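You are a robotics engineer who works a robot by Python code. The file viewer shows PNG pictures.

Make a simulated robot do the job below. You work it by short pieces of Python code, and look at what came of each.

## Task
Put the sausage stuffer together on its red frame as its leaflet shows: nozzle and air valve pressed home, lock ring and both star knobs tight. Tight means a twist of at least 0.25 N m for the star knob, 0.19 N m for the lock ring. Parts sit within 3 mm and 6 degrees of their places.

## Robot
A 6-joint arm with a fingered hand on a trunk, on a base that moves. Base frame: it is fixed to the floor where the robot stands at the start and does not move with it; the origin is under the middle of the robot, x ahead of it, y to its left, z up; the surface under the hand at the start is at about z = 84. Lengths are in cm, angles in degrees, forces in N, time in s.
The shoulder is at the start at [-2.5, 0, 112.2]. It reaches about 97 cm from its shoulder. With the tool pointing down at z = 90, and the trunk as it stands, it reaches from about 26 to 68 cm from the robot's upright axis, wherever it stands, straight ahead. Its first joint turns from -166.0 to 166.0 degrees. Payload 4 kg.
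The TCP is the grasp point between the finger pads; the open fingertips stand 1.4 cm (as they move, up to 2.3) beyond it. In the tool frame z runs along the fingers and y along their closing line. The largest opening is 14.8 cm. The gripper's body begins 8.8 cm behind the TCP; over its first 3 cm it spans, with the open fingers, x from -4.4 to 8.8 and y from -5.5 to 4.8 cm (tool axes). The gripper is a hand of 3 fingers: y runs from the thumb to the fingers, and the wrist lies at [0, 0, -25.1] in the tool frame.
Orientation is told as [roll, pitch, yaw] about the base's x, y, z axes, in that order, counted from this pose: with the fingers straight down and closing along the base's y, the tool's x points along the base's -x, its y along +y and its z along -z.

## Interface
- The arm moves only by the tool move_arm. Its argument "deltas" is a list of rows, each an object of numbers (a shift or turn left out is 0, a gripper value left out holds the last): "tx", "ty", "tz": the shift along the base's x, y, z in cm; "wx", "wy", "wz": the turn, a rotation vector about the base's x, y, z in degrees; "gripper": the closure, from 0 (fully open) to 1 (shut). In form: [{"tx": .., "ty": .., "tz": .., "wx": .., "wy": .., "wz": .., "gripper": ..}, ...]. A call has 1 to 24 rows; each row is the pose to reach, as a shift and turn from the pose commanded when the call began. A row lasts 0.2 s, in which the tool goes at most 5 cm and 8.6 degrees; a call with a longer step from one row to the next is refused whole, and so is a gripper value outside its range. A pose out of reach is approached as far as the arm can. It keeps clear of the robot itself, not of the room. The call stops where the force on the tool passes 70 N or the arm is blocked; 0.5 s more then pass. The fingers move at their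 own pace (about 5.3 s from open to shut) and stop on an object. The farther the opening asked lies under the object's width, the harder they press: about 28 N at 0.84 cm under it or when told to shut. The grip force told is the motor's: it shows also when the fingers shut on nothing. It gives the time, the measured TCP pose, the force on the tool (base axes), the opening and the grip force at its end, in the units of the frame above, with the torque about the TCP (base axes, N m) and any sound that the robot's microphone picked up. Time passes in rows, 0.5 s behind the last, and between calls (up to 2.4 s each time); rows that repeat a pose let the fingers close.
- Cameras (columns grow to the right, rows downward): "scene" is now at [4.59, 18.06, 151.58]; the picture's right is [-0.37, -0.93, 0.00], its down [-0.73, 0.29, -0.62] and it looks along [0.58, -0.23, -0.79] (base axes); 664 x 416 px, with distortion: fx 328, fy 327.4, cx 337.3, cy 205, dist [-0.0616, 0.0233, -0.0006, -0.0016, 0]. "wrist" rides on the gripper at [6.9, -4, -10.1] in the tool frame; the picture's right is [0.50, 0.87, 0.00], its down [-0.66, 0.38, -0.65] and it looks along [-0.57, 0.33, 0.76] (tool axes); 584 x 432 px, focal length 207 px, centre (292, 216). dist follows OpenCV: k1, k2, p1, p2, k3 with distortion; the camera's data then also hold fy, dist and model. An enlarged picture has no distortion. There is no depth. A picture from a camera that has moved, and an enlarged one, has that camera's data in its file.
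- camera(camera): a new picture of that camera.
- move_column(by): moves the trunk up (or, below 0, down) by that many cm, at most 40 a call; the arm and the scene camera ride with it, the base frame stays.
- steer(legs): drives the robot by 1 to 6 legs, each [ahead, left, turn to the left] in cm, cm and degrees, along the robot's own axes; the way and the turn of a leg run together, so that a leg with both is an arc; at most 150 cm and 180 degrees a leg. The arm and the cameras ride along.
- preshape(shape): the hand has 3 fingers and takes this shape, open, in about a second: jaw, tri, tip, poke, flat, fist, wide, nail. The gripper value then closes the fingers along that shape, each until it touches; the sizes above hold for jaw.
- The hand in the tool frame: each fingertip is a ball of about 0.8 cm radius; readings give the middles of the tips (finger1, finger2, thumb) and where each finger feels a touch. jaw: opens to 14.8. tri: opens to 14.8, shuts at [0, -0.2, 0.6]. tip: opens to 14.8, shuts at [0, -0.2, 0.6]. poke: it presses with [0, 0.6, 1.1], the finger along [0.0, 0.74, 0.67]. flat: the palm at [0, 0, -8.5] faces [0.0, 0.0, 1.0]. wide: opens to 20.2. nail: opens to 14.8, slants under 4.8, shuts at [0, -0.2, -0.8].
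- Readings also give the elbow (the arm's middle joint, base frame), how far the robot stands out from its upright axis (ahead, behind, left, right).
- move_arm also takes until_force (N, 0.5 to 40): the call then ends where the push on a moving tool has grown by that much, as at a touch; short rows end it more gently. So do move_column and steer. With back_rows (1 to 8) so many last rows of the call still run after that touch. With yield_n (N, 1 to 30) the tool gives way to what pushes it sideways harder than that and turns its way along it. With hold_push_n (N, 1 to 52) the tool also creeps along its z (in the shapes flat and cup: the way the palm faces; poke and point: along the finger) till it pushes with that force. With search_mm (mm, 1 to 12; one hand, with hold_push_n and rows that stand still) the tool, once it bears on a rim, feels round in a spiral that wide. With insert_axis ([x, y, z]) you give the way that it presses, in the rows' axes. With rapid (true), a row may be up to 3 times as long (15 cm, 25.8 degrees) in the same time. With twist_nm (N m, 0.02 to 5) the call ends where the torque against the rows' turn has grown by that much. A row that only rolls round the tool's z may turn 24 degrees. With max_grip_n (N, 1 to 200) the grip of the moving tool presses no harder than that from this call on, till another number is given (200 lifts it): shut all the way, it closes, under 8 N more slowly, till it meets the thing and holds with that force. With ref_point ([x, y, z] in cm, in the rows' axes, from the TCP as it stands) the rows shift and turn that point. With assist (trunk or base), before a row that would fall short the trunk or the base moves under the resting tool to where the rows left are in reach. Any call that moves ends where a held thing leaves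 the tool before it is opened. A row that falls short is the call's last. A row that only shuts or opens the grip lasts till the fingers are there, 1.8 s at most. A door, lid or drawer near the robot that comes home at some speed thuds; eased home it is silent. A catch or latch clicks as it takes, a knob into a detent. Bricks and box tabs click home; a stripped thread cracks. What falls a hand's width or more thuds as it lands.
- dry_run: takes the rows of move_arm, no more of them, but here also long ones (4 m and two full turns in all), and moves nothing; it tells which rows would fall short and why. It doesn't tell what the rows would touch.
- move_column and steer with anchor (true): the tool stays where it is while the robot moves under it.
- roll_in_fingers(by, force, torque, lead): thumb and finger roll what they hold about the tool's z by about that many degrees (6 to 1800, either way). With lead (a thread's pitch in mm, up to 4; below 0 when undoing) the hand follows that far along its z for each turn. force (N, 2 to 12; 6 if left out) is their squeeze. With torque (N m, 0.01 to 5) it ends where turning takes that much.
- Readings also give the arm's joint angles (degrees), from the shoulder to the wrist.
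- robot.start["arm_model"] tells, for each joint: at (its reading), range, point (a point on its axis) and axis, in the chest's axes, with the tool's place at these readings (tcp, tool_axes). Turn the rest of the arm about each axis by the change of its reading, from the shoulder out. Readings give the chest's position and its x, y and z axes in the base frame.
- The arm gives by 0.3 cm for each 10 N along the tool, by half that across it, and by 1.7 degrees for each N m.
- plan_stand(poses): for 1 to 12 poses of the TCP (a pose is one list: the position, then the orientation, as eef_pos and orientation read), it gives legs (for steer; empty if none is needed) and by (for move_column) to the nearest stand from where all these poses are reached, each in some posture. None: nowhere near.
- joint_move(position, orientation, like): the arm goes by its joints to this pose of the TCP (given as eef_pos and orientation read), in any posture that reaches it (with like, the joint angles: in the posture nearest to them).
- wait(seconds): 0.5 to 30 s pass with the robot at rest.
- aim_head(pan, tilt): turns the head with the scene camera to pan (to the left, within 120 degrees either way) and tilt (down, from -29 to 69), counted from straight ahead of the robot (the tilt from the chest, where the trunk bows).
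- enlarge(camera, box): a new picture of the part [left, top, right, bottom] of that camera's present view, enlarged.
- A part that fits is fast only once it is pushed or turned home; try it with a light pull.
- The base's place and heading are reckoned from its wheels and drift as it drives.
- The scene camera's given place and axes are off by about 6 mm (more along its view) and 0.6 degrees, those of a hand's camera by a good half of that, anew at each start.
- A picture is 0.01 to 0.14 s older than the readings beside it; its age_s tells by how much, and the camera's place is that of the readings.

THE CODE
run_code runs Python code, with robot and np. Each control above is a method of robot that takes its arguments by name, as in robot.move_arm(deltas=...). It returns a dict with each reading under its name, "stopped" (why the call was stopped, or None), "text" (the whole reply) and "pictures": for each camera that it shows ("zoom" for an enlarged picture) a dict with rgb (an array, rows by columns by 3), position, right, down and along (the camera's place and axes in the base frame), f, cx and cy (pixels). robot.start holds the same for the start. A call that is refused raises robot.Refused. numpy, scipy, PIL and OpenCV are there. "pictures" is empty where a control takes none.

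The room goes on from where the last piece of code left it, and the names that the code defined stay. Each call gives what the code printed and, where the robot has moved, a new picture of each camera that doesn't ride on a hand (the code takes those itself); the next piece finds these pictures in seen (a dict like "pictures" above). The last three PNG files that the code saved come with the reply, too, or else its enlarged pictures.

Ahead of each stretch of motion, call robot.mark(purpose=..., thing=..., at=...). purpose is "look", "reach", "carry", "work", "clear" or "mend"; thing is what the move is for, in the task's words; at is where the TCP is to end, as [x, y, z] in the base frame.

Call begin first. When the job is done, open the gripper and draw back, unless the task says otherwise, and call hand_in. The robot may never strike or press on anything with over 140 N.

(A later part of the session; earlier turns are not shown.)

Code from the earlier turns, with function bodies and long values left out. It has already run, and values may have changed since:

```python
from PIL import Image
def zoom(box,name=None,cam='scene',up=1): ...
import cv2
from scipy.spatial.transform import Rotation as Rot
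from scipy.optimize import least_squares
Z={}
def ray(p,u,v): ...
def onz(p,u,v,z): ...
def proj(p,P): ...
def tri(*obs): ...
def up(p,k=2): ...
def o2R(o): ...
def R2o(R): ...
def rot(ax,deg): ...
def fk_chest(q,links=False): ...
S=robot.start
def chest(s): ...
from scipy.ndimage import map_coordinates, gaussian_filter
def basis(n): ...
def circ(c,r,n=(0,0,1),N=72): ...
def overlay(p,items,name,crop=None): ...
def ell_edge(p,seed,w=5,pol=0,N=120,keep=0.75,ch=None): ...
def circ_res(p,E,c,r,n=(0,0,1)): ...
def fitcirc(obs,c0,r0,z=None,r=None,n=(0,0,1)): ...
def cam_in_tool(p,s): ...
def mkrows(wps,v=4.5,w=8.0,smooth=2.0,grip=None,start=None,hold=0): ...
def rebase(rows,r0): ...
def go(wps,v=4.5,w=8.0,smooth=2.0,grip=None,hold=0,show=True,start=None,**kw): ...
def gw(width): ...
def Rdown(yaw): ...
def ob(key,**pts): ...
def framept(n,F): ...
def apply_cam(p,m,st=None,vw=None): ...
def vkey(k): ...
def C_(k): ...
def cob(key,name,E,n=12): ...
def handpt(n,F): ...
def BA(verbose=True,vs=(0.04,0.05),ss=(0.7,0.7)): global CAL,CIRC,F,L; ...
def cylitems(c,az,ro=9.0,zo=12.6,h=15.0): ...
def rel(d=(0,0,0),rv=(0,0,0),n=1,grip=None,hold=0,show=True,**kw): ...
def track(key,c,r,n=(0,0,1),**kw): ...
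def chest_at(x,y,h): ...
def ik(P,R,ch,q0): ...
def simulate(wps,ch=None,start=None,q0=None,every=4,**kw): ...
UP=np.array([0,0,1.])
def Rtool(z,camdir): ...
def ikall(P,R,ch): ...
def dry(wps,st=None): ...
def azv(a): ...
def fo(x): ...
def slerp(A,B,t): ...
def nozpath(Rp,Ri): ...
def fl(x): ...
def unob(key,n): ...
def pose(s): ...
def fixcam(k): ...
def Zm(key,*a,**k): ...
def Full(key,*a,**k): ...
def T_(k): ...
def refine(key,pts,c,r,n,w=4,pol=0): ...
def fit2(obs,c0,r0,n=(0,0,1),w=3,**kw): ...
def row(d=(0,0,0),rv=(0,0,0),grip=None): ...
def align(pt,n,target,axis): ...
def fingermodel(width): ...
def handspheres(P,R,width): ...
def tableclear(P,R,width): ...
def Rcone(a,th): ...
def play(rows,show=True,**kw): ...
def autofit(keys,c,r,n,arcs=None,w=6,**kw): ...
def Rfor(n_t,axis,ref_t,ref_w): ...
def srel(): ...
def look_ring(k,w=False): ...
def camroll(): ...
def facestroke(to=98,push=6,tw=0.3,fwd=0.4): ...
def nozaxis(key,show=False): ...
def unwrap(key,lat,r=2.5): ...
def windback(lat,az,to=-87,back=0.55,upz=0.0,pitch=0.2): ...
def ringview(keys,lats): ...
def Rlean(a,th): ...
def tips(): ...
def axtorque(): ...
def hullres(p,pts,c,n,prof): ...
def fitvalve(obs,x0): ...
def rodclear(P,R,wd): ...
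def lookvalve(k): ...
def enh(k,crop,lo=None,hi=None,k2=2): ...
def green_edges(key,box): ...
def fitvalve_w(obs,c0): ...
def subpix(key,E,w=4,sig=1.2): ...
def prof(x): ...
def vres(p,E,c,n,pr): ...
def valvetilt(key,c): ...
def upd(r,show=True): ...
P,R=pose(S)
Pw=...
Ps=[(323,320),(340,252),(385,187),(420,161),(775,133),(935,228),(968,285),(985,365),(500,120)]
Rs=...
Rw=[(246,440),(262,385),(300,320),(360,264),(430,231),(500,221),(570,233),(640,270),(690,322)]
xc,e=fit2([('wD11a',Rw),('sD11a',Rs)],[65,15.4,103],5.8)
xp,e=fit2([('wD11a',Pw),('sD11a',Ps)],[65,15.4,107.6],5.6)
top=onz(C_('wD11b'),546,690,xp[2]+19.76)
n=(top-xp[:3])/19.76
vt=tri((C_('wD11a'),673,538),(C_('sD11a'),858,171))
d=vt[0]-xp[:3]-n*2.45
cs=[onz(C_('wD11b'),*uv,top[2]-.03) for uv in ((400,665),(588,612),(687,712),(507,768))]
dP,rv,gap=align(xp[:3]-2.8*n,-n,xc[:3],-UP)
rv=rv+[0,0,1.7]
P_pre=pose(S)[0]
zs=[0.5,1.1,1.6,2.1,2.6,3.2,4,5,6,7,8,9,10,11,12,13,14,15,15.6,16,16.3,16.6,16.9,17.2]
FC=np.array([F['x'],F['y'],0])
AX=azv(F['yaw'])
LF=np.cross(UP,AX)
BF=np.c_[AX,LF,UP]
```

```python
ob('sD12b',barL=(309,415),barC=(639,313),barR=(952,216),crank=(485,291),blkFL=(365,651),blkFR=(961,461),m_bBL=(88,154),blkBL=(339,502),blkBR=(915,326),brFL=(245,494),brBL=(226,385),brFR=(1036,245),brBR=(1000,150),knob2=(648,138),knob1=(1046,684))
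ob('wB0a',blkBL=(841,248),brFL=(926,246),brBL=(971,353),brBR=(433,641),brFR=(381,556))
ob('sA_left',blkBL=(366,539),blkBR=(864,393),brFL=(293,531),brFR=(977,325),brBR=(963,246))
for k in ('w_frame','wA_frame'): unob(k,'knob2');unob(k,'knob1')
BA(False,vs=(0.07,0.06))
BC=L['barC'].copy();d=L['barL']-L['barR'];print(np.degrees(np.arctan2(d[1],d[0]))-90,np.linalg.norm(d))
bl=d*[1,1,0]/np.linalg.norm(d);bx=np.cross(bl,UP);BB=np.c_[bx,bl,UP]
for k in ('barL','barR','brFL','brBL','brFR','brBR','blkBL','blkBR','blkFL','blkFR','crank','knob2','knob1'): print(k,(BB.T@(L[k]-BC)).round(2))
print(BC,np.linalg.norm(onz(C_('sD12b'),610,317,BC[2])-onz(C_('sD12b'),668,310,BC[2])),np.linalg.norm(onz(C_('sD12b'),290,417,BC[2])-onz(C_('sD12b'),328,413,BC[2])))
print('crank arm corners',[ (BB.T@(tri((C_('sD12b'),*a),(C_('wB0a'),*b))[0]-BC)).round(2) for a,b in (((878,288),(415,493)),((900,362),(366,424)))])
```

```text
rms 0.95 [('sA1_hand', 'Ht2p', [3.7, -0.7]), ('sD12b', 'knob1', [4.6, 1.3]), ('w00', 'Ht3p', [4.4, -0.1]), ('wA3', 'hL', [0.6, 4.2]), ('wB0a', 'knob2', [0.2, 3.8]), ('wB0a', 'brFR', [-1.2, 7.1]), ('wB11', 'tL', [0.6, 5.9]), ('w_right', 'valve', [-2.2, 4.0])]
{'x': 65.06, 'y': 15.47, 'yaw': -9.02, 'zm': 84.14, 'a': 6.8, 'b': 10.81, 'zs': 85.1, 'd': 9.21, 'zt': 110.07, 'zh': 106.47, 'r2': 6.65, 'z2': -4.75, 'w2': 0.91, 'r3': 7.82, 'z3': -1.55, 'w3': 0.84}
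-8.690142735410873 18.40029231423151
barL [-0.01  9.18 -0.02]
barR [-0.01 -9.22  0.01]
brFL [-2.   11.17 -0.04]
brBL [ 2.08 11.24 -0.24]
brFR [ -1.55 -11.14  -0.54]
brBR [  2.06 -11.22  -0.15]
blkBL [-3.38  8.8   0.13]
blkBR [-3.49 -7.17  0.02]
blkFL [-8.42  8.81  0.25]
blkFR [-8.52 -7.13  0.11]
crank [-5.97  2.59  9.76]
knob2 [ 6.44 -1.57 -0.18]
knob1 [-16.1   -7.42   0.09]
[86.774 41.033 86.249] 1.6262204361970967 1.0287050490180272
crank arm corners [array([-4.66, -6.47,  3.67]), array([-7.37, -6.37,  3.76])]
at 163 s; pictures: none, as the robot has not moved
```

```python
robot.mark(purpose='clear',thing='piston',at=[65,15.5,114])
r=upd(robot.move_arm(deltas=[row([0.1,-0.1,-0.05],grip=gw(3.4)),row([0.1,-0.1,-0.05])]),False)
Rb=rot(bl,4)@Rdown(-8.69-150)
def barpose(xf,zf,lat=1.2,r=4.0):
    "TCP that puts the two front tips' middles at xf, zf from the bar's top centre"
    mid=np.array([0,0,.6])-azv(30)*r/2
    return BC+BB@[xf,lat,zf]-Rb@mid
print(BB.T@Rb[:,2],BB.T@Rb@azv(30))
P,R=pose(S)
wp=[(P+8.5*UP,R),([74,28,114.5],slerp(R,Rb,.5)),(barpose(-2.3,18),Rb),(barpose(-2.55,2.2),Rb)]
simulate(wp,every=0)
rows=mkrows(wp,smooth=2)
for rw in rows[2:]: rw['gripper']=gw(6.4)
r=play(rows[:3],False);Zm('sD13',[345,140,415,215],save=False);Zm('wD13',[200,60,384,260],'wrist',save=False)
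robot.mark(purpose='reach',thing='crossbar',at=barpose(-2.1,-0.6).tolist())
r=play(rebase(rows[3:],rows[2]))
def bartips():
    P,R=pose(S);return ((np.array(S['fingertips'])@R.T+P-BC)@BB).round(2).tolist()
print(bartips())
Full('wD14')
```

```text
[-0.07  -0.    -0.998] [ 0.998  0.    -0.07 ]
rows 19 worst 0.0 max dq 7.6
t: 168.8 | eef_pos: [86.33, 42.45, 88.77] | contact_force: [-0.3, -0.3, -0.9] | ft_torque: [-0.01, 0.01, 0.02] | grip_width: 6.57 | finger_force: 0.0 | fingertips: [[3.48, 2.03, 0.52], [-3.47, 2.02, 0.54], [0.02, -4.0, 0.48]] | joint angles: [-20.8, 54.1, 0.0, 56.8, -1.3, 65.8, 81.7]
[[3.35, 1.36, 1.75], [-2.67, -2.09, 2.18], [-2.64, 4.86, 2.24]]
at 169 s; pictures: scene, wD14.png
```

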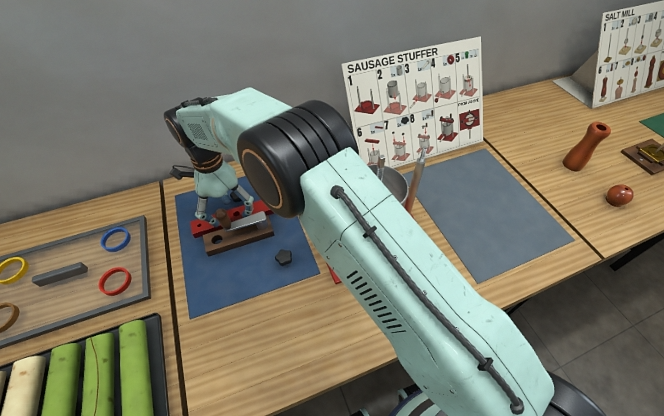

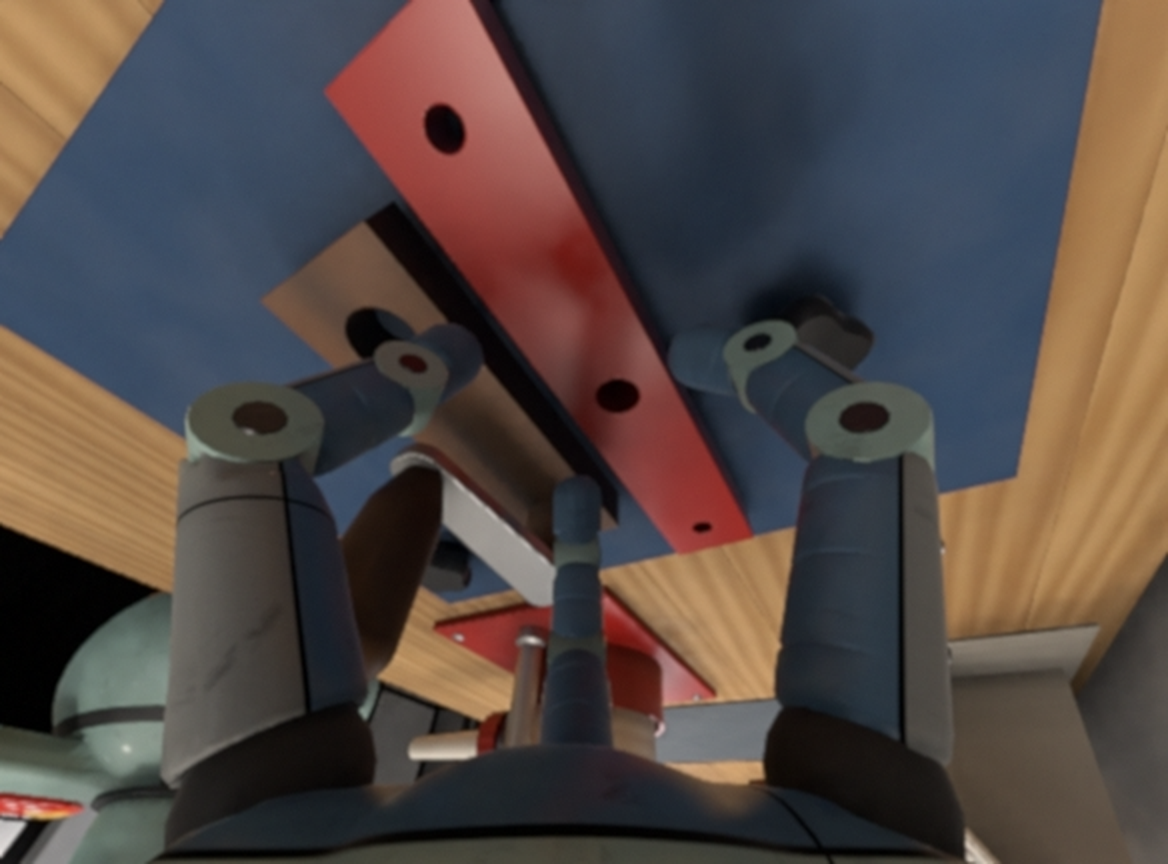

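```python
q=C_('wD14');print([(BB.T@(onz(q,*uv,86.25)-BC)).round(2) for uv in ((445,128),(617,396),(702,527),(325,93),(364,222))])
ob('wD14',barL=(445,128),barC=(617,396),barR=(702,527),m_bBR=(1016,476),blkFL=(260,300),blkBL=(364,222))
off=BB.T@(onz(q,617,396,86.25)-BC)
if abs(off[0])<0.25:
    robot.mark(purpose='work',thing='crossbar',at=barpose(-1.6,0.5).tolist())
    dx=0.08+off[0]
    r=upd(robot.move_arm(deltas=[row(dx*bx-z*UP) for z in (.6,1.1,1.4,1.6,1.75,1.9)],until_force=2.5));print(bartips())
    r=upd(robot.move_arm(deltas=[row(x*bx) for x in (.25,.5,.75,1.0)],until_force=12));print(bartips())
    Full('wD15')
```

```text
[array([0.07, 9.17, 0.  ]), array([0.05, 0.06, 0.  ]), array([ 0.06, -9.05,  0.  ]), array([-1.93, 11.07,  0.  ]), array([-3.41,  8.72,  0.  ])]
t: 171.0 | eef_pos: [86.39, 42.37, 87.03] | contact_force: [-1.5, 0.3, 0.6] | ft_torque: [0.04, 0.03, -0.02] | grip_width: 6.32 | finger_force: 0.0 | fingertips: [[3.48, 2.03, 0.52], [-3.42, 1.94, 0.58], [0.05, -4.02, 0.66]] | touch: [-, [-2.94, 2.25, 0.87], [0.21, -4.01, 0.86]] | joint angles: [-20.5, 55.5, 0.0, 57.0, -1.2, 64.2, 81.5] | stopped in row 6: the force on the tool changed by as much as was asked; the commanded pose now lies on the row's line, as far along as the tool got
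[[3.4, 1.21, 0.0], [-2.62, -2.14, 0.39], [-2.58, 4.75, 0.32]]
t: 172.3 | eef_pos: [87.34, 42.36, 87.18] | contact_force: [-5.5, 1.2, 4.9] | ft_torque: [0.07, 0.15, 0.01] | grip_width: 6.57 | finger_force: 0.0 | fingertips: [[3.48, 2.03, 0.52], [-3.67, 1.89, 0.65], [0.05, -4.02, 0.66]] | touch: [-, [-3.4, 2.05, 1.21], [0.29, -3.98, 1.2]] | joint angles: [-20.2, 57.6, 0.0, 52.4, -1.1, 67.0, 81.1]
[[4.26, 1.27, 0.1], [-2.0, -2.17, 0.46], [-1.72, 4.81, 0.43]]
at 172 s; pictures: scene, wD15.png
```

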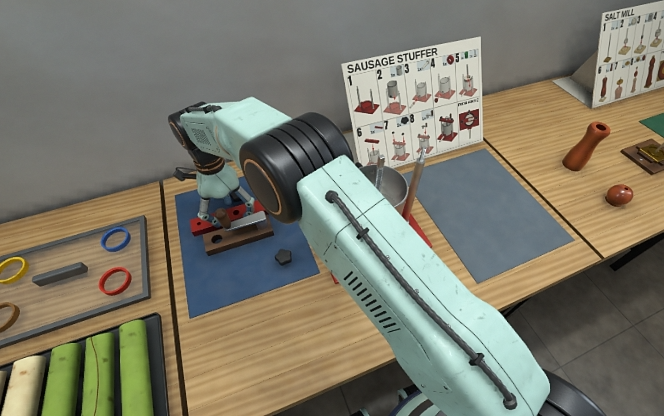

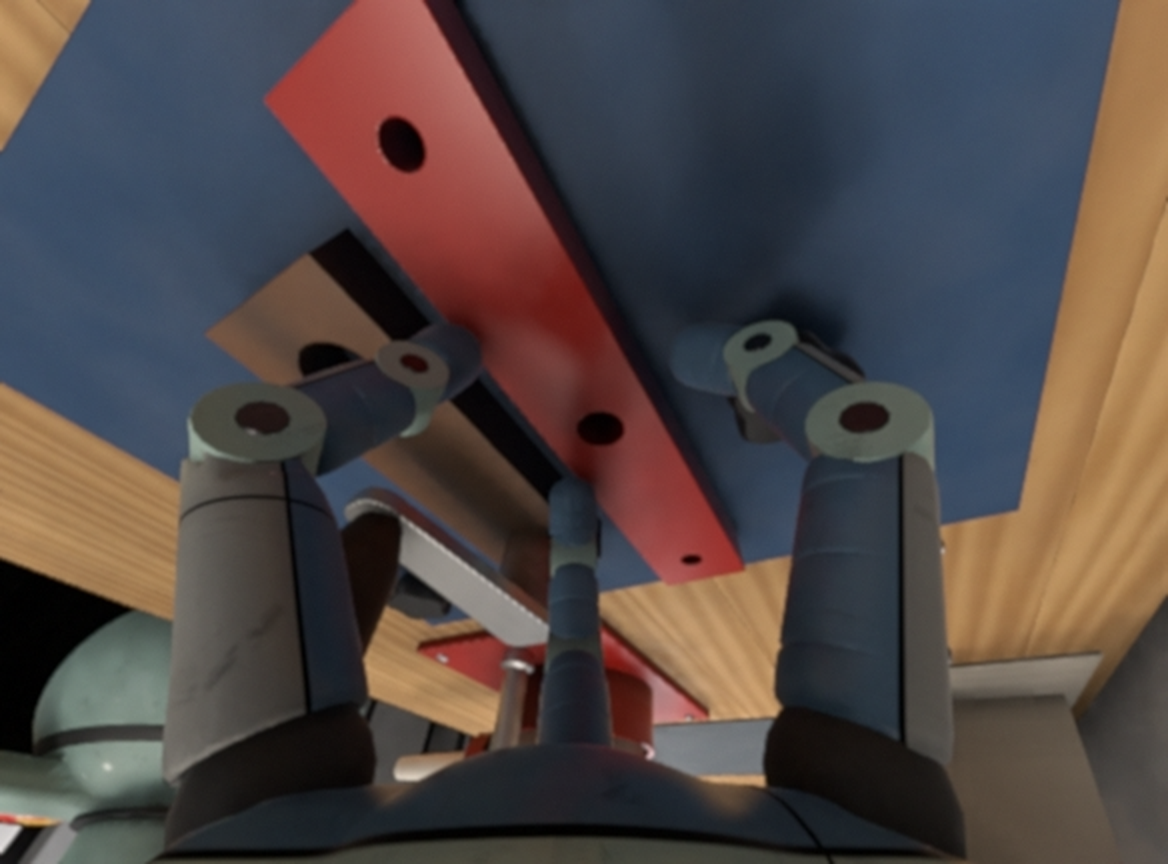

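```python
q=C_('wD15');print([(BB.T@(onz(q,*uv,86.25)-BC)).round(2) for uv in ((402,144),(600,428),(691,559),(263,102),(306,252))])
```

```text
[array([0.55, 9.22, 0.  ]), array([0.41, 0.15, 0.  ]), array([ 0.26, -8.97,  0.  ]), array([-1.44, 11.18,  0.  ]), array([-3.38,  8.84,  0.  ])]
at 172 s; pictures: none, as the robot has not moved
```

```python
r=upd(robot.move_arm(deltas=[row(x*bx) for x in (.28,.56)]));print(bartips())
def barholes(key,z=86.25,guess=None):
    q=C_(key);a=Z[key]['rgb'].astype(float);out=[]
    for g in guess:
        u,v=proj(q,g)[0];rad=int(np.ptp(proj(q,circ(g,1.3)),axis=0).max()/2)
        x0,y0=max(0,int(u-rad)),max(0,int(v-rad));sub=a[y0:int(v+rad),x0:int(u+rad),0];m=(sub<0.5*(sub.min()+np.percentile(sub,80))).astype('u1')
        n,lab,st,cen=cv2.connectedComponentsWithStats(m);i=1+np.argmin(np.linalg.norm(cen[1:]+[x0,y0]-[u,v],axis=1)+1000*(st[1:,4]<20))
        c=max(cv2.findContours((lab==i).astype('u1'),cv2.RETR_EXTERNAL,cv2.CHAIN_APPROX_NONE)[0],key=len)[:,0]+[x0+.5,y0+.5]
        out.append(fitcirc([(q,c)],g,.6,z=z)[0])
    return np.array(out)
Full('wD16',save=False);H=barholes('wD16',guess=[BC+BB@[.9,y,0] for y in (9.2,0,-9.1)]);hb=(H[:,:3]-BC)@BB;print(hb.round(2),H[:,3])
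if hb[1,0]>0.7:
    robot.mark(purpose='reach',thing='crossbar',at=barpose(hb[1,0]-2.85,-0.7).tolist())
    dx=-0.62
    r=upd(robot.move_arm(deltas=[row(dx*bx),row(dx*bx-.4*UP),row(dx*bx-.8*UP),row(dx*bx-1.05*UP)],until_force=12));print(bartips())
    Full('wD17')
```

```text
t: 173.2 | eef_pos: [87.79, 42.17, 87.34] | contact_force: [-5.7, 1.4, 5.9] | ft_torque: [-0.01, 0.17, -0.13] | grip_width: 6.16 | finger_force: 0.1 | fingertips: [[3.48, 2.03, 0.52], [-3.43, 1.99, 0.5], [-0.07, -3.98, 0.66]] | touch: [-, [-3.32, 2.35, 1.4], [0.35, -3.96, 1.34]] | joint angles: [-20.1, 58.7, 0.0, 49.8, -1.1, 68.4, 81.0]
[[4.79, 1.24, 0.26], [-1.2, -2.16, 0.74], [-1.26, 4.7, 0.6]]
[[ 0.99  9.17  0.  ]
 [ 0.99  0.02  0.  ]
 [ 1.05 -9.19  0.  ]] [0.473 0.768 0.379]
t: 174.6 | eef_pos: [87.32, 42.1, 86.02] | contact_force: [-2.4, 0.2, 1.7] | ft_torque: [-0.03, -0.02, -0.05] | grip_width: 6.42 | finger_force: 0.1 | fingertips: [[3.4, 2.03, 0.65], [-3.33, 1.99, 0.62], [-0.06, -4.02, 0.64]] | touch: [[3.35, 2.0, 1.51], [-2.66, 2.38, 0.54], -] | joint angles: [-20.2, 58.2, 0.0, 53.1, -1.4, 65.3, 81.3]
[[4.29, 1.11, -1.09], [-1.56, -2.19, -0.63], [-1.7, 4.65, -0.65]]
at 175 s; pictures: scene, wD17.png
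```

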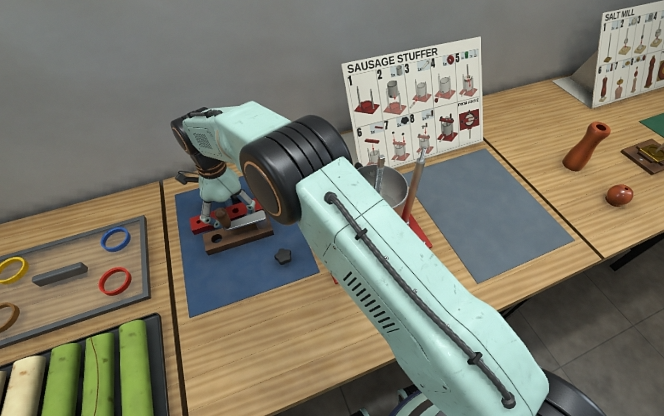

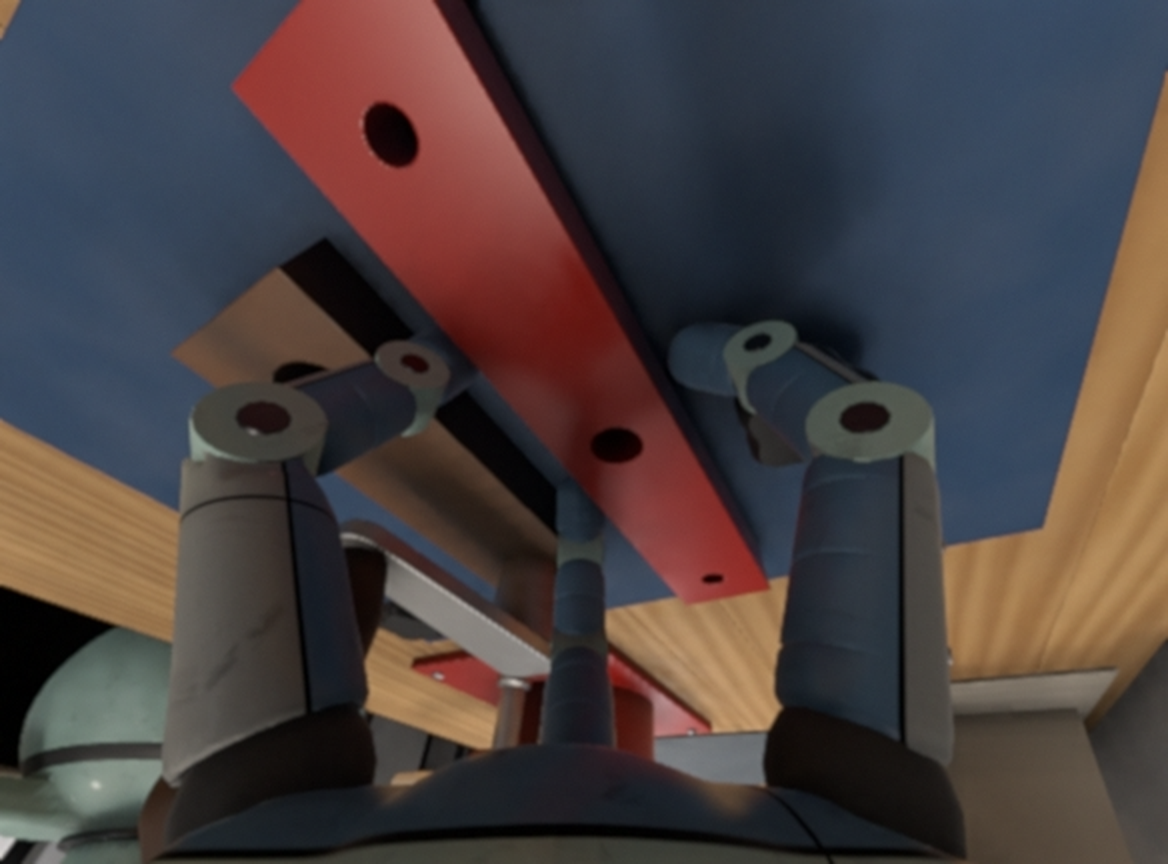

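```python
P,R=pose(S);rp=(R@(np.array([0,0,.6])-azv(30)*2)).tolist()
r=upd(robot.move_arm(deltas=[row(-0.1*bx-0.1*UP,-3.5*bl),row(-0.1*bx-0.1*UP,-3.5*bl,grip=gw(3.8)),row(-0.1*bx-0.1*UP,-3.5*bl),row(-0.1*bx-0.1*UP,-3.5*bl)],ref_point=rp));print(bartips())
S_bg=S
Full('wD18');H=barholes('wD18',guess=[BC+BB@[1.1,y,0] for y in (9.2,0,-9.1)]);hb=(H[:,:3]-BC)@BB;print(hb.round(2),H[:,3])
Image.fromarray(Z['sD13']['rgb']).save('sD13.png');Image.fromarray(Z['wD13']['rgb']).save('wD13.png')
```

```text
t: 176.3 | eef_pos: [87.23, 42.15, 86.07] | contact_force: [-2.6, 1.1, 0.5] | mean force: [-0.78, 0.91, 0.31] | ft_torque: [-0.08, -0.02, -0.14] | grip_width: 4.28 | finger_force: 22.1 | fingertips: [[3.05, 1.96, 0.56], [-1.63, 0.03, -0.05], [-0.04, -2.1, 0.3]] | touch: [[2.71, 1.85, 0.54], [-1.1, 0.29, 0.27], [0.41, -1.92, 0.29]] | joint angles: [-20.8, 55.2, 0.0, 59.4, -3.0, 58.7, 82.3]
[[3.91, 1.11, -0.74], [-1.1, 0.43, -0.08], [-0.8, 3.07, -0.43]]
[[ 2.09  9.06  0.  ]
 [ 1.36 -0.3   0.  ]
 [ 0.65 -9.72  0.  ]] [0.505 0.771 0.389]
at 176 s; pictures: scene, wD18.png, sD13.png, wD13.png
```

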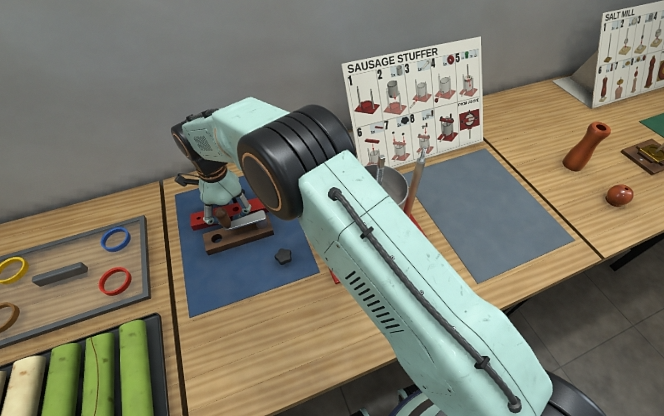

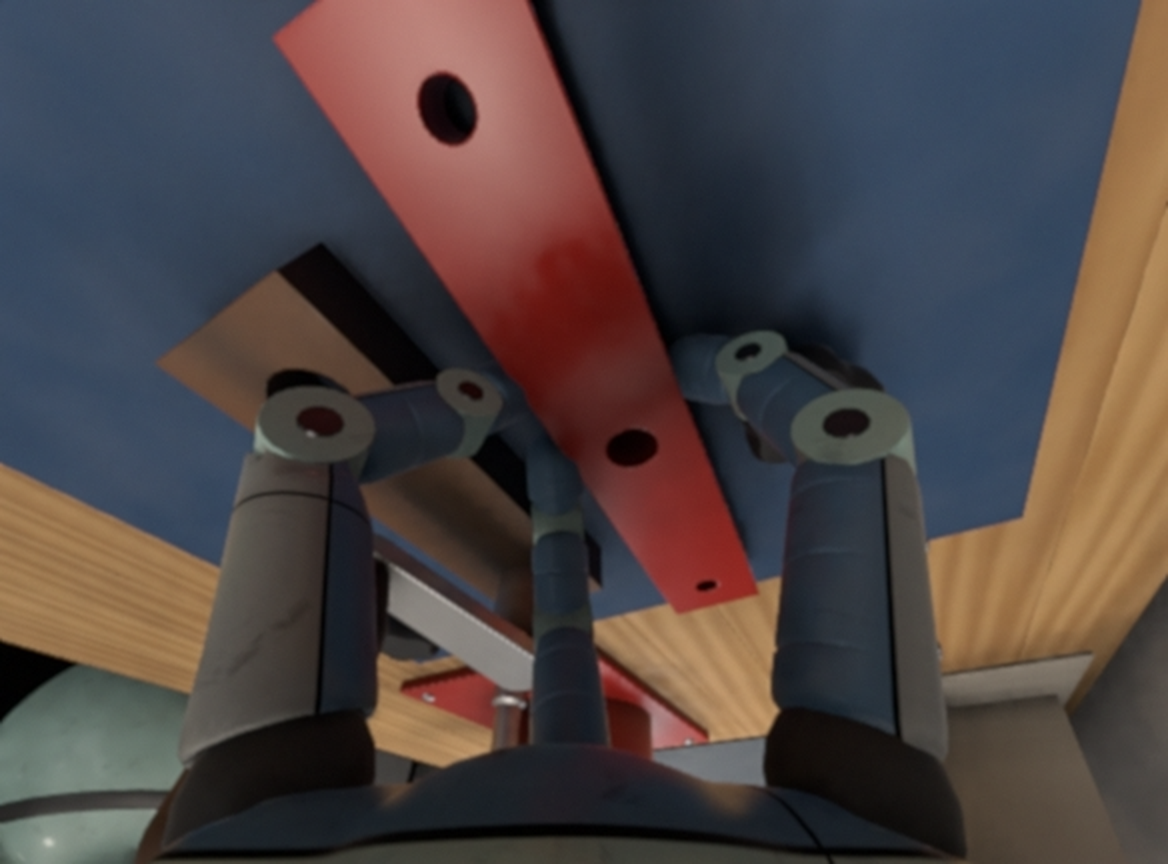

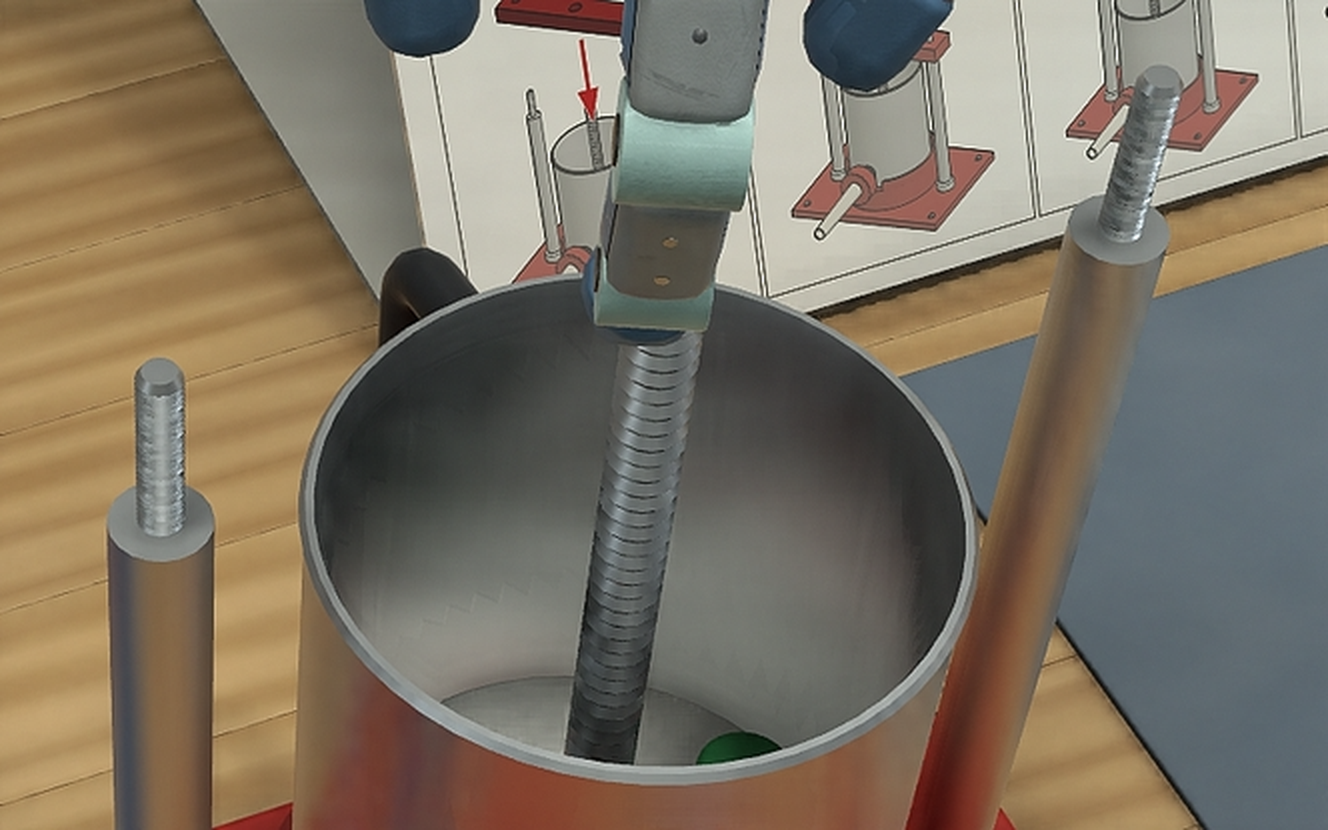

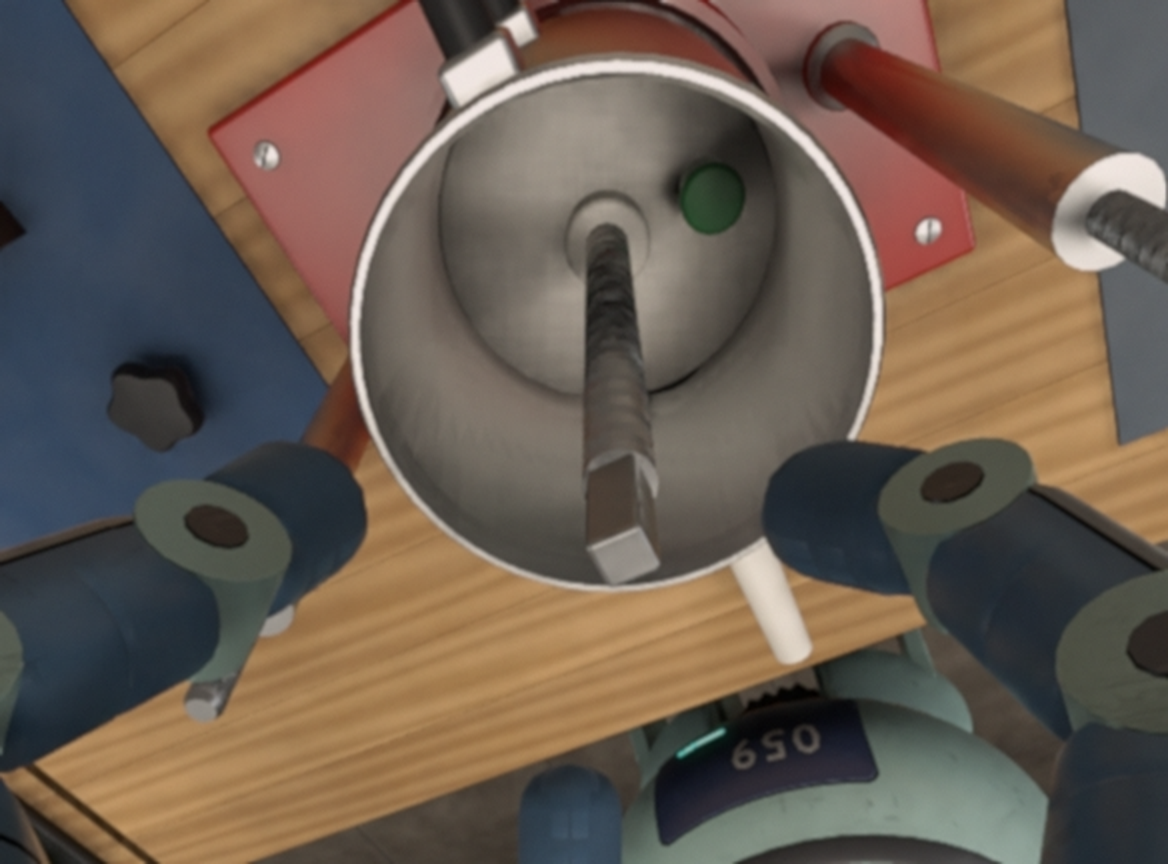

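```python
def edgefit(views,model,x0,R0m,iters=(8,4,3),prior=None):
    "views: list of (cam, key, idx); model: points and tangents in the part's frame"
    Pm,Tm=model;x=np.r_[x0,0,0,0]
    G={k:gaussian_filter(Z[k]['rgb'].astype(float),(1.1,1.1,0)) for _,k,_ in views}
    def place(x): Rm=Rot.from_rotvec(x[3:]).as_matrix()@R0m;return Pm@Rm.T+x[:3],Tm@Rm.T,Rm
    for w in iters:
        X,T,_=place(x);obs=[]
        for q,k,idx in views:
            uv=proj(q,X[idx]);t=proj(q,X[idx]+.01*T[idx])-uv;n=np.c_[t[:,1],-t[:,0]];n/=np.linalg.norm(n,axis=1)[:,None]
            s=np.arange(-w,w+.01,.25);Y=uv[:,None]-.5+s[None,:,None]*n[:,None]
            v=np.stack([map_coordinates(G[k][...,j],[Y[...,1],Y[...,0]],order=1,mode='nearest') for j in range(3)]);dv=np.linalg.norm(gaussian_filter(np.gradient(v,axis=2),(0,0,2)),axis=0)
            kk=dv.argmax(1);h,wd=G[k].shape[:2];ok=(kk>0)&(kk<len(s)-1)&(dv.max(1)>.5)&(uv[:,0]>w)&(uv[:,1]>w)&(uv[:,0]<wd-w)&(uv[:,1]<h-w)
            obs.append((q,np.array(idx)[ok],(Y[np.arange(len(kk)),kk]+.5)[ok],n[ok]))
        def f(x):
            X,_,_=place(x);return np.concatenate([((proj(q,X[i])-e)*n).sum(1) for q,i,e,n in obs]+([prior(x)] if prior else []))
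        s_=least_squares(f,x,loss='cauchy',f_scale=max(1,w/4),x_scale=[1,1,1,.1,.1,.1]);x=s_.x
    return x[:3],place(x)[2],round(float(np.median(np.abs(s_.fun))),2),len(s_.fun)
def seg(a,b,n): a,b=np.array(a,float),np.array(b,float);t=np.linspace(.04,.96,n)[:,None];return a+(b-a)*t,np.tile((b-a)/np.linalg.norm(b-a),(n,1))
def cir(c,r,n=16): t=np.linspace(0,2*np.pi,n,endpoint=False);return np.array(c)+r*np.c_[np.cos(t),np.sin(t),0*t],np.c_[-np.sin(t),np.cos(t),0*t]
BH=2.05
parts=dict(hL=cir([0,9.2,0],.51),hC=cir([0,0,0],.81),hR=cir([0,-9.2,0],.51),fL=seg([-2,11.2,0],[-2,4,0],14),fR=seg([-2,-3,0],[-2,-11.2,0],12),bL=seg([2,11.2,0],[2,3,0],14),bR=seg([2,-1,0],[2,-11.2,0],12),eL=seg([-2,11.2,0],[2,11.2,0],10),eR=seg([-2,-11.2,0],[2,-11.2,0],10),
  lowL=seg([-2,11.2,-BH],[-2,4,-BH],12),lowR=seg([-2,-3,-BH],[-2,-11.2,-BH],12))
BAR=(np.vstack([v[0] for v in parts.values()]),np.vstack([v[1] for v in parts.values()]));names_=np.concatenate([[k]*len(v[0]) for k,v in parts.items()])
def bidx(*ks): return np.where(np.isin(names_,ks))[0]
TOP=bidx('hL','hC','hR','fL','fR','bL','bR','eL','eR')
def pnp(q,pts,x0,R0m):
    M=np.array([p[0] for p in pts],float);uv=np.array([p[1] for p in pts],float)
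    s=least_squares(lambda x:(proj(q,M@(Rot.from_rotvec(x[3:]).as_matrix()@R0m).T+x[:3])-uv).ravel(),np.r_[x0,0,0,0]);return s.x[:3],Rot.from_rotvec(s.x[3:]).as_matrix()@R0m
def ang(Rm,B): return np.degrees(B.T@Rot.from_matrix(Rm@B.T).as_rotvec()).round(2)
c,Rm,e,n=edgefit([(C_('wD14'),'wD14',TOP)],BAR,BC,BB);print('lying',BB.T@(c-BC),ang(Rm,BB),e,n)
c,Rm=pnp(C_('wD18'),[([0,9.2,0],(448,108)),([0,0,0],(632,447)),([0,-9.2,0],(706,585)),([-2,11.2,0],(272,38)),([-2,-11.2,0],(679,613)),([2,-11.2,0],(759,594))],BC,BB)
c,Rm,e,n=edgefit([(C_('wD18'),'wD18',TOP)],BAR,c,Rm);print('gripped',BB.T@(c-BC),ang(Rm,BB),e,n)
P,R=pose(S);print('tips on bar',((np.array(S['fingertips'])@R.T+P-c)@Rm).round(2))
```

```text
lying [-0.001 -0.049 -0.145] [0.02 0.32 0.13] 0.26 114
gripped [ 1.452 -0.139  0.195] [ 0.17  2.5  -4.34] 0.53 108
tips on bar [[ 2.4   1.43 -0.83]
 [-2.57  0.37 -0.39]
 [-2.46  3.03 -0.74]]
at 176 s; pictures: none, as the robot has not moved
```

```python
bc_t=R.T@(c-P);bR_t=R.T@Rm
robot.mark(purpose='carry',thing='crossbar',at=[65.1,16.7,108.5])
r=upd(robot.move_arm(deltas=[row(z*UP) for z in (.6,1.6,3.0)],max_grip_n=22))
def barinhand(key):
    global bc_t,bR_t
    Full(key,save=False);c,Rm,e,n=edgefit([(T_(key),key,TOP)],BAR,bc_t,bR_t,iters=(14,8,4,3))
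    print('shift in hand',(bR_t.T@(c-bc_t)).round(2),ang(Rm,bR_t),e,n,'tips',((np.array(S['fingertips'])-c)@Rm).round(2).tolist())
    bc_t,bR_t=c,Rm;overlay(T_(key),[BAR[0][TOP]@Rm.T+c],'a.png',crop=(150,0,1000,700))
barinhand('wD19')
```

```text
t: 177.4 | eef_pos: [87.33, 42.19, 88.96] | contact_force: [-0.2, -0.8, -5.1] | ft_torque: [0.05, 0.03, -0.01] | grip_width: 4.29 | finger_force: 19.7 | fingertips: [[3.16, 2.09, 0.66], [-1.48, -0.09, -0.05], [0.01, -2.01, 0.16]] | touch: [[2.74, 1.84, 0.62], [-1.17, 0.22, 0.12], [0.41, -1.7, 0.22]] | joint angles: [-20.8, 52.8, 0.0, 59.1, -2.7, 61.5, 82.1]
shift in hand [-0.12 -0.07 -0.47] [-0.23  7.47 -2.61] 0.54 45 tips [[2.65, 1.58, -0.1], [-2.41, 0.52, -0.22], [-2.35, 2.95, -0.41]]
at 177 s; pictures: scene, a.png
```

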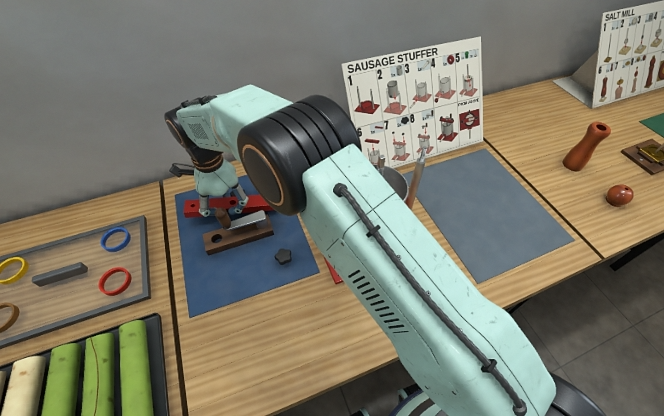

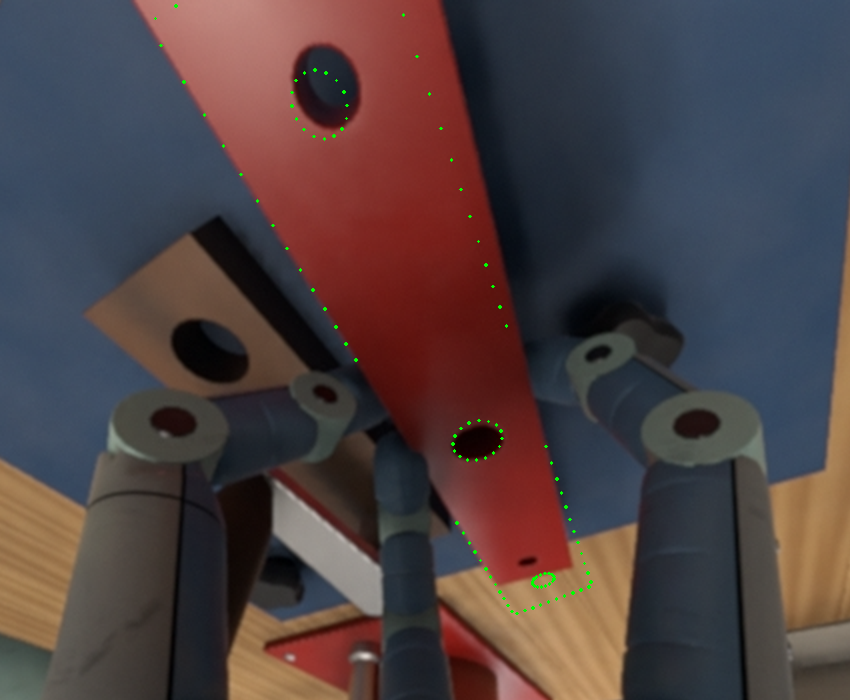

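```python
Pg_,Rg_=pose(S_bg);c18,R18=Rg_.T@(c-Pg_),Rg_.T@Rm
c1,R1=pnp(T_('wD19'),[([0,9.2,0],(477,88)),([0,0,0],(628,440)),([0,-9.2,0],(678,561)),([-2,-11.2,0],(648,584)),([2,-11.2,0],(722,566))],c18,R18)
c1,R1,e,n=edgefit([(T_('wD19'),'wD19',TOP)],BAR,c1,R1,iters=(14,8,4,3))
print((R18.T@(c1-c18)).round(2),ang(R1,R18),e,n,'tips',((np.array(S['fingertips'])-c1)@R1).round(2).tolist())
P,R=pose(S);print(ang(R@R1,BB),BB.T@(P+R@c1-BC))
overlay(T_('wD19'),[BAR[0][TOP]@R1.T+c1],'a.png',crop=(150,0,1000,700));
```

```text
[-0.08  0.09 -0.19] [ 7.5   0.58 -5.5 ] 0.51 105 tips [[2.53, 1.44, -0.89], [-2.46, 0.2, -0.26], [-2.54, 2.58, -0.79]]
[  7.71   2.96 -10.09] [ 1.483 -0.06   2.902]
at 177 s; pictures: a.png
```

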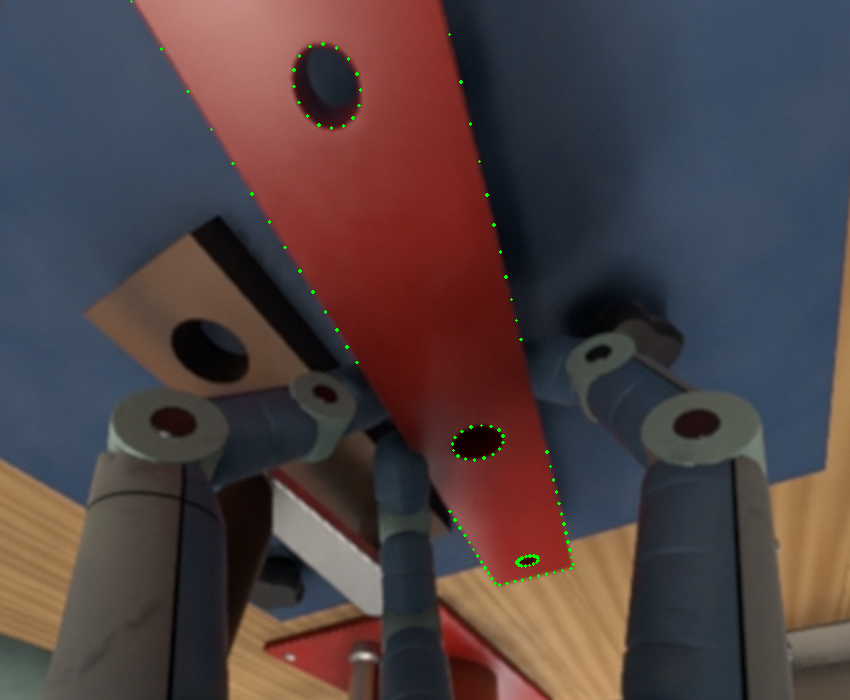

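```python
bc_t,bR_t=c1,R1
Rset=BB@bR_t.T;Cset=BC+BB@[1.0,-9.6,0];Pset=Cset-Rset@bc_t
print(((np.array(S['fingertips'])@Rset.T+Pset)[:,2]-84.14).round(2),ang(Rset,pose(S)[1]))
robot.mark(purpose='mend',thing='crossbar',at=Pset.tolist())
r=go([(Pset+1.6*UP,Rset)],v=2.2,w=3.5,smooth=2,show=False)
Full('wD20',save=False);c2,R2,e,n=edgefit([(T_('wD20'),'wD20',TOP)],BAR,bc_t,bR_t,iters=(24,14,8,4,3));print((bR_t.T@(c2-bc_t)).round(2),ang(R2,bR_t),e,n,S['fingertips'],S['finger_force'])
if not r['stopped']:
    r=upd(robot.move_arm(deltas=[row(-z*UP) for z in (.5,1.0,1.3,1.5,1.7,1.9,2.1)],until_force=7))
    print(pose(S)[0]-Pset)
Full('wD21')
```

```text
[1.21 1.84 1.32] [-8.26 -1.39 -9.99]
[0.19 0.37 0.04] [ 3.37 31.18  2.46] 0.77 21 [[3.48, 1.71, 0.69], [-1.54, 0.45, 0.04], [-0.01, -1.97, 0.21]] 15.4
t: 180.4 | eef_pos: [85.15, 32.69, 87.06] | contact_force: [0.2, -0.6, -3.3] | ft_torque: [0.11, 0.13, -0.05] | grip_width: 4.22 | finger_force: 14.4 | fingertips: [[3.54, 1.9, 0.71], [-1.54, 0.45, 0.04], [-0.01, -1.97, 0.21]] | touch: [[3.08, 1.63, 0.75], [-1.11, 0.72, 0.36], [0.44, -1.74, 0.39]] | joint angles: [-15.8, 47.4, 0.0, 73.7, -12.9, 51.3, 74.1] | stopped in row 3: the force on the tool changed by as much as was asked; the commanded pose now lies on the row's line, as far along as the tool got
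[0.025 0.02  1.291]
at 180 s; pictures: scene, wD21.png
```

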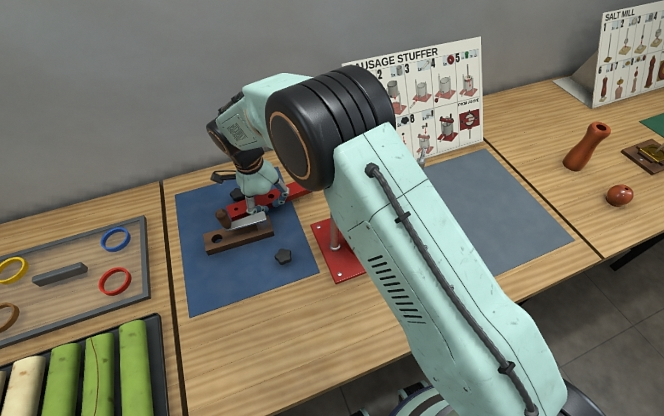

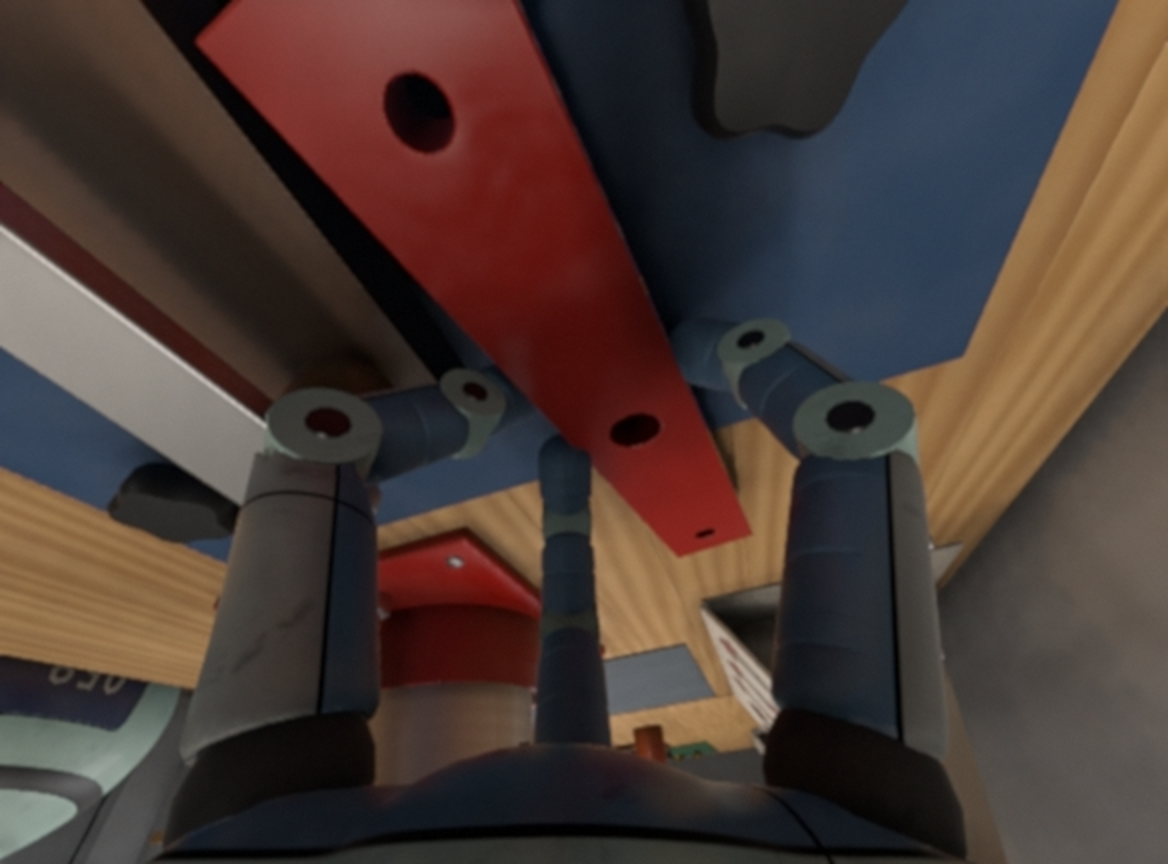

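```python
c1,R1=pnp(T_('wD21'),[([0,9.2,0],(420,112)),([0,0,0],(635,429)),([0,-9.2,0],(705,533)),([-2,-11.2,0],(680,557)),([2,-11.2,0],(752,534)),([-2,11.2,0],(193,40))],bc_t,bR_t)
c1,R1,e,n=edgefit([(T_('wD21'),'wD21',TOP)],BAR,c1,R1,iters=(14,8,4,3));bc_t,bR_t=c1,R1
P,R=pose(S);print(e,n,'tips',((np.array(S['fingertips'])-c1)@R1).round(2).tolist());print(ang(R@R1,BB),BB.T@(P+R@c1-BC))
for cx in ((-2,11.2),(2,11.2),(-2,-11.2),(2,-11.2)): print(cx,(BB.T@(P+R@(c1+R1@[*cx,-BH])-BC)).round(2))
sp=handspheres(P,R,2.4);q=(sp[:,:3]-BC)@BB
def boxd(q,lo,hi): return np.linalg.norm(np.maximum(np.maximum(lo-q,q-hi),0),axis=1)
d=boxd(q,np.array([-7.4,-6.5,3.2]),np.array([-4.66,3.6,3.72]))-sp[:,3];print('to crank arm',d.min(),q[d.argmin()])
d=boxd(q,np.array([-8.5,-7.2,-2]),np.array([-3.4,8.8,.15]))-sp[:,3];print('to block',d.min(),q[d.argmin()])
Zm('sD21',[200,160,320,255])
```

```text
0.47 104 tips [[2.52, 1.25, -0.9], [-2.56, -0.08, -0.01], [-2.56, 2.68, -0.77]]
[ 4.3  -0.72  7.62] [ 1.386 -9.414  1.07 ]
(-2, 11.2) [-2.07  1.55 -0.18]
(2, 11.2) [ 1.89  2.07 -0.11]
(-2, -11.2) [  0.91 -20.59  -1.84]
(2, -11.2) [  4.87 -20.06  -1.77]
to crank arm 0.18465130322656642 [-3.612 -4.207  4.463]
to block 0.6312947537924696 [-2.255 -6.067  1.129]
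at 180 s; pictures: sD21.png
```

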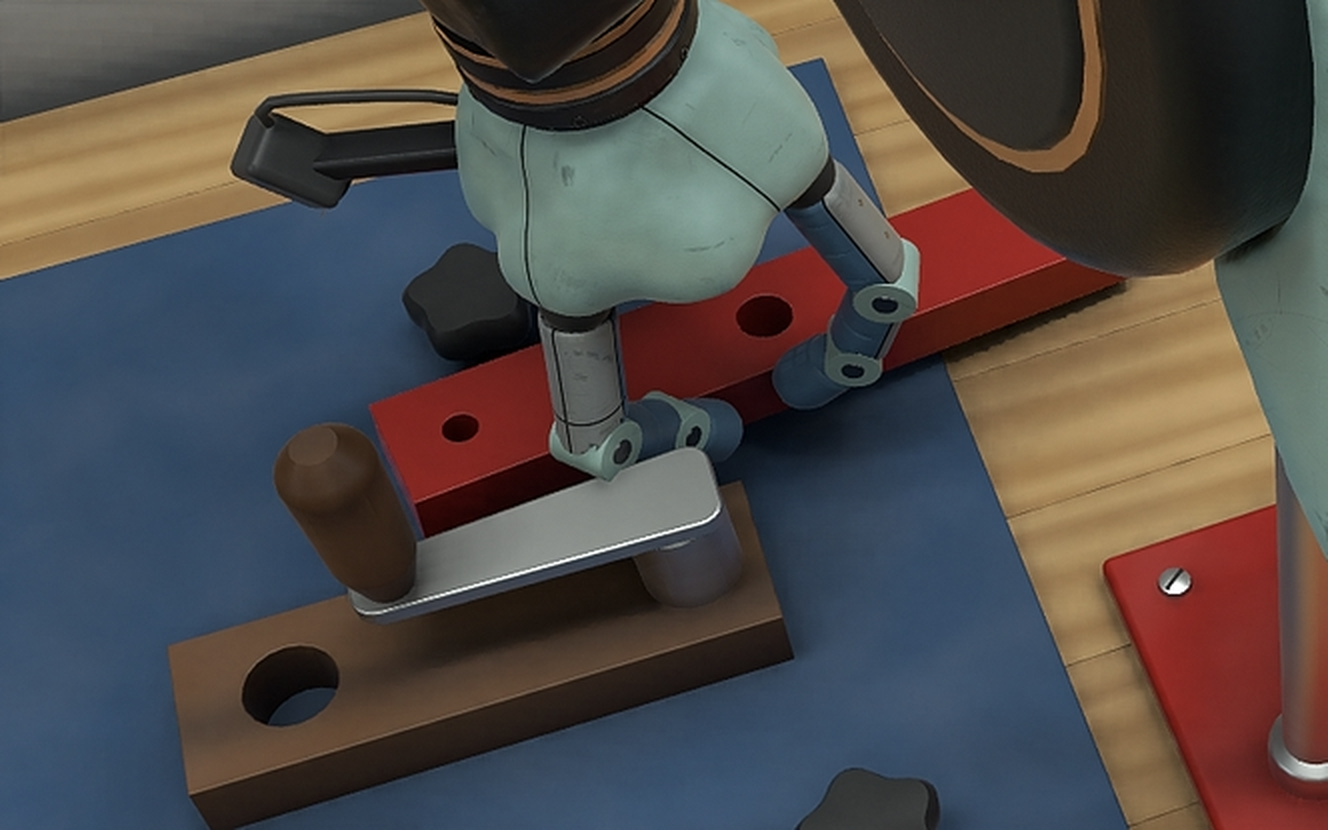

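```python
z=Full('wE1')
q=C_('wE1')
r=robot.camera(camera='scene');Image.fromarray(r['pictures']['scene']['rgb']).resize((1328,832),Image.LANCZOS).save('sE1.png')
sc=r['pictures']['scene']
print(proj(sc,np.array([[85,33,86],[81,44,96],[65,15,105]])))
```

```text
[[273.976 205.941]
 [227.119 210.147]
 [386.485 178.913]]
at 180 s; pictures: wE1.png, sE1.png
```

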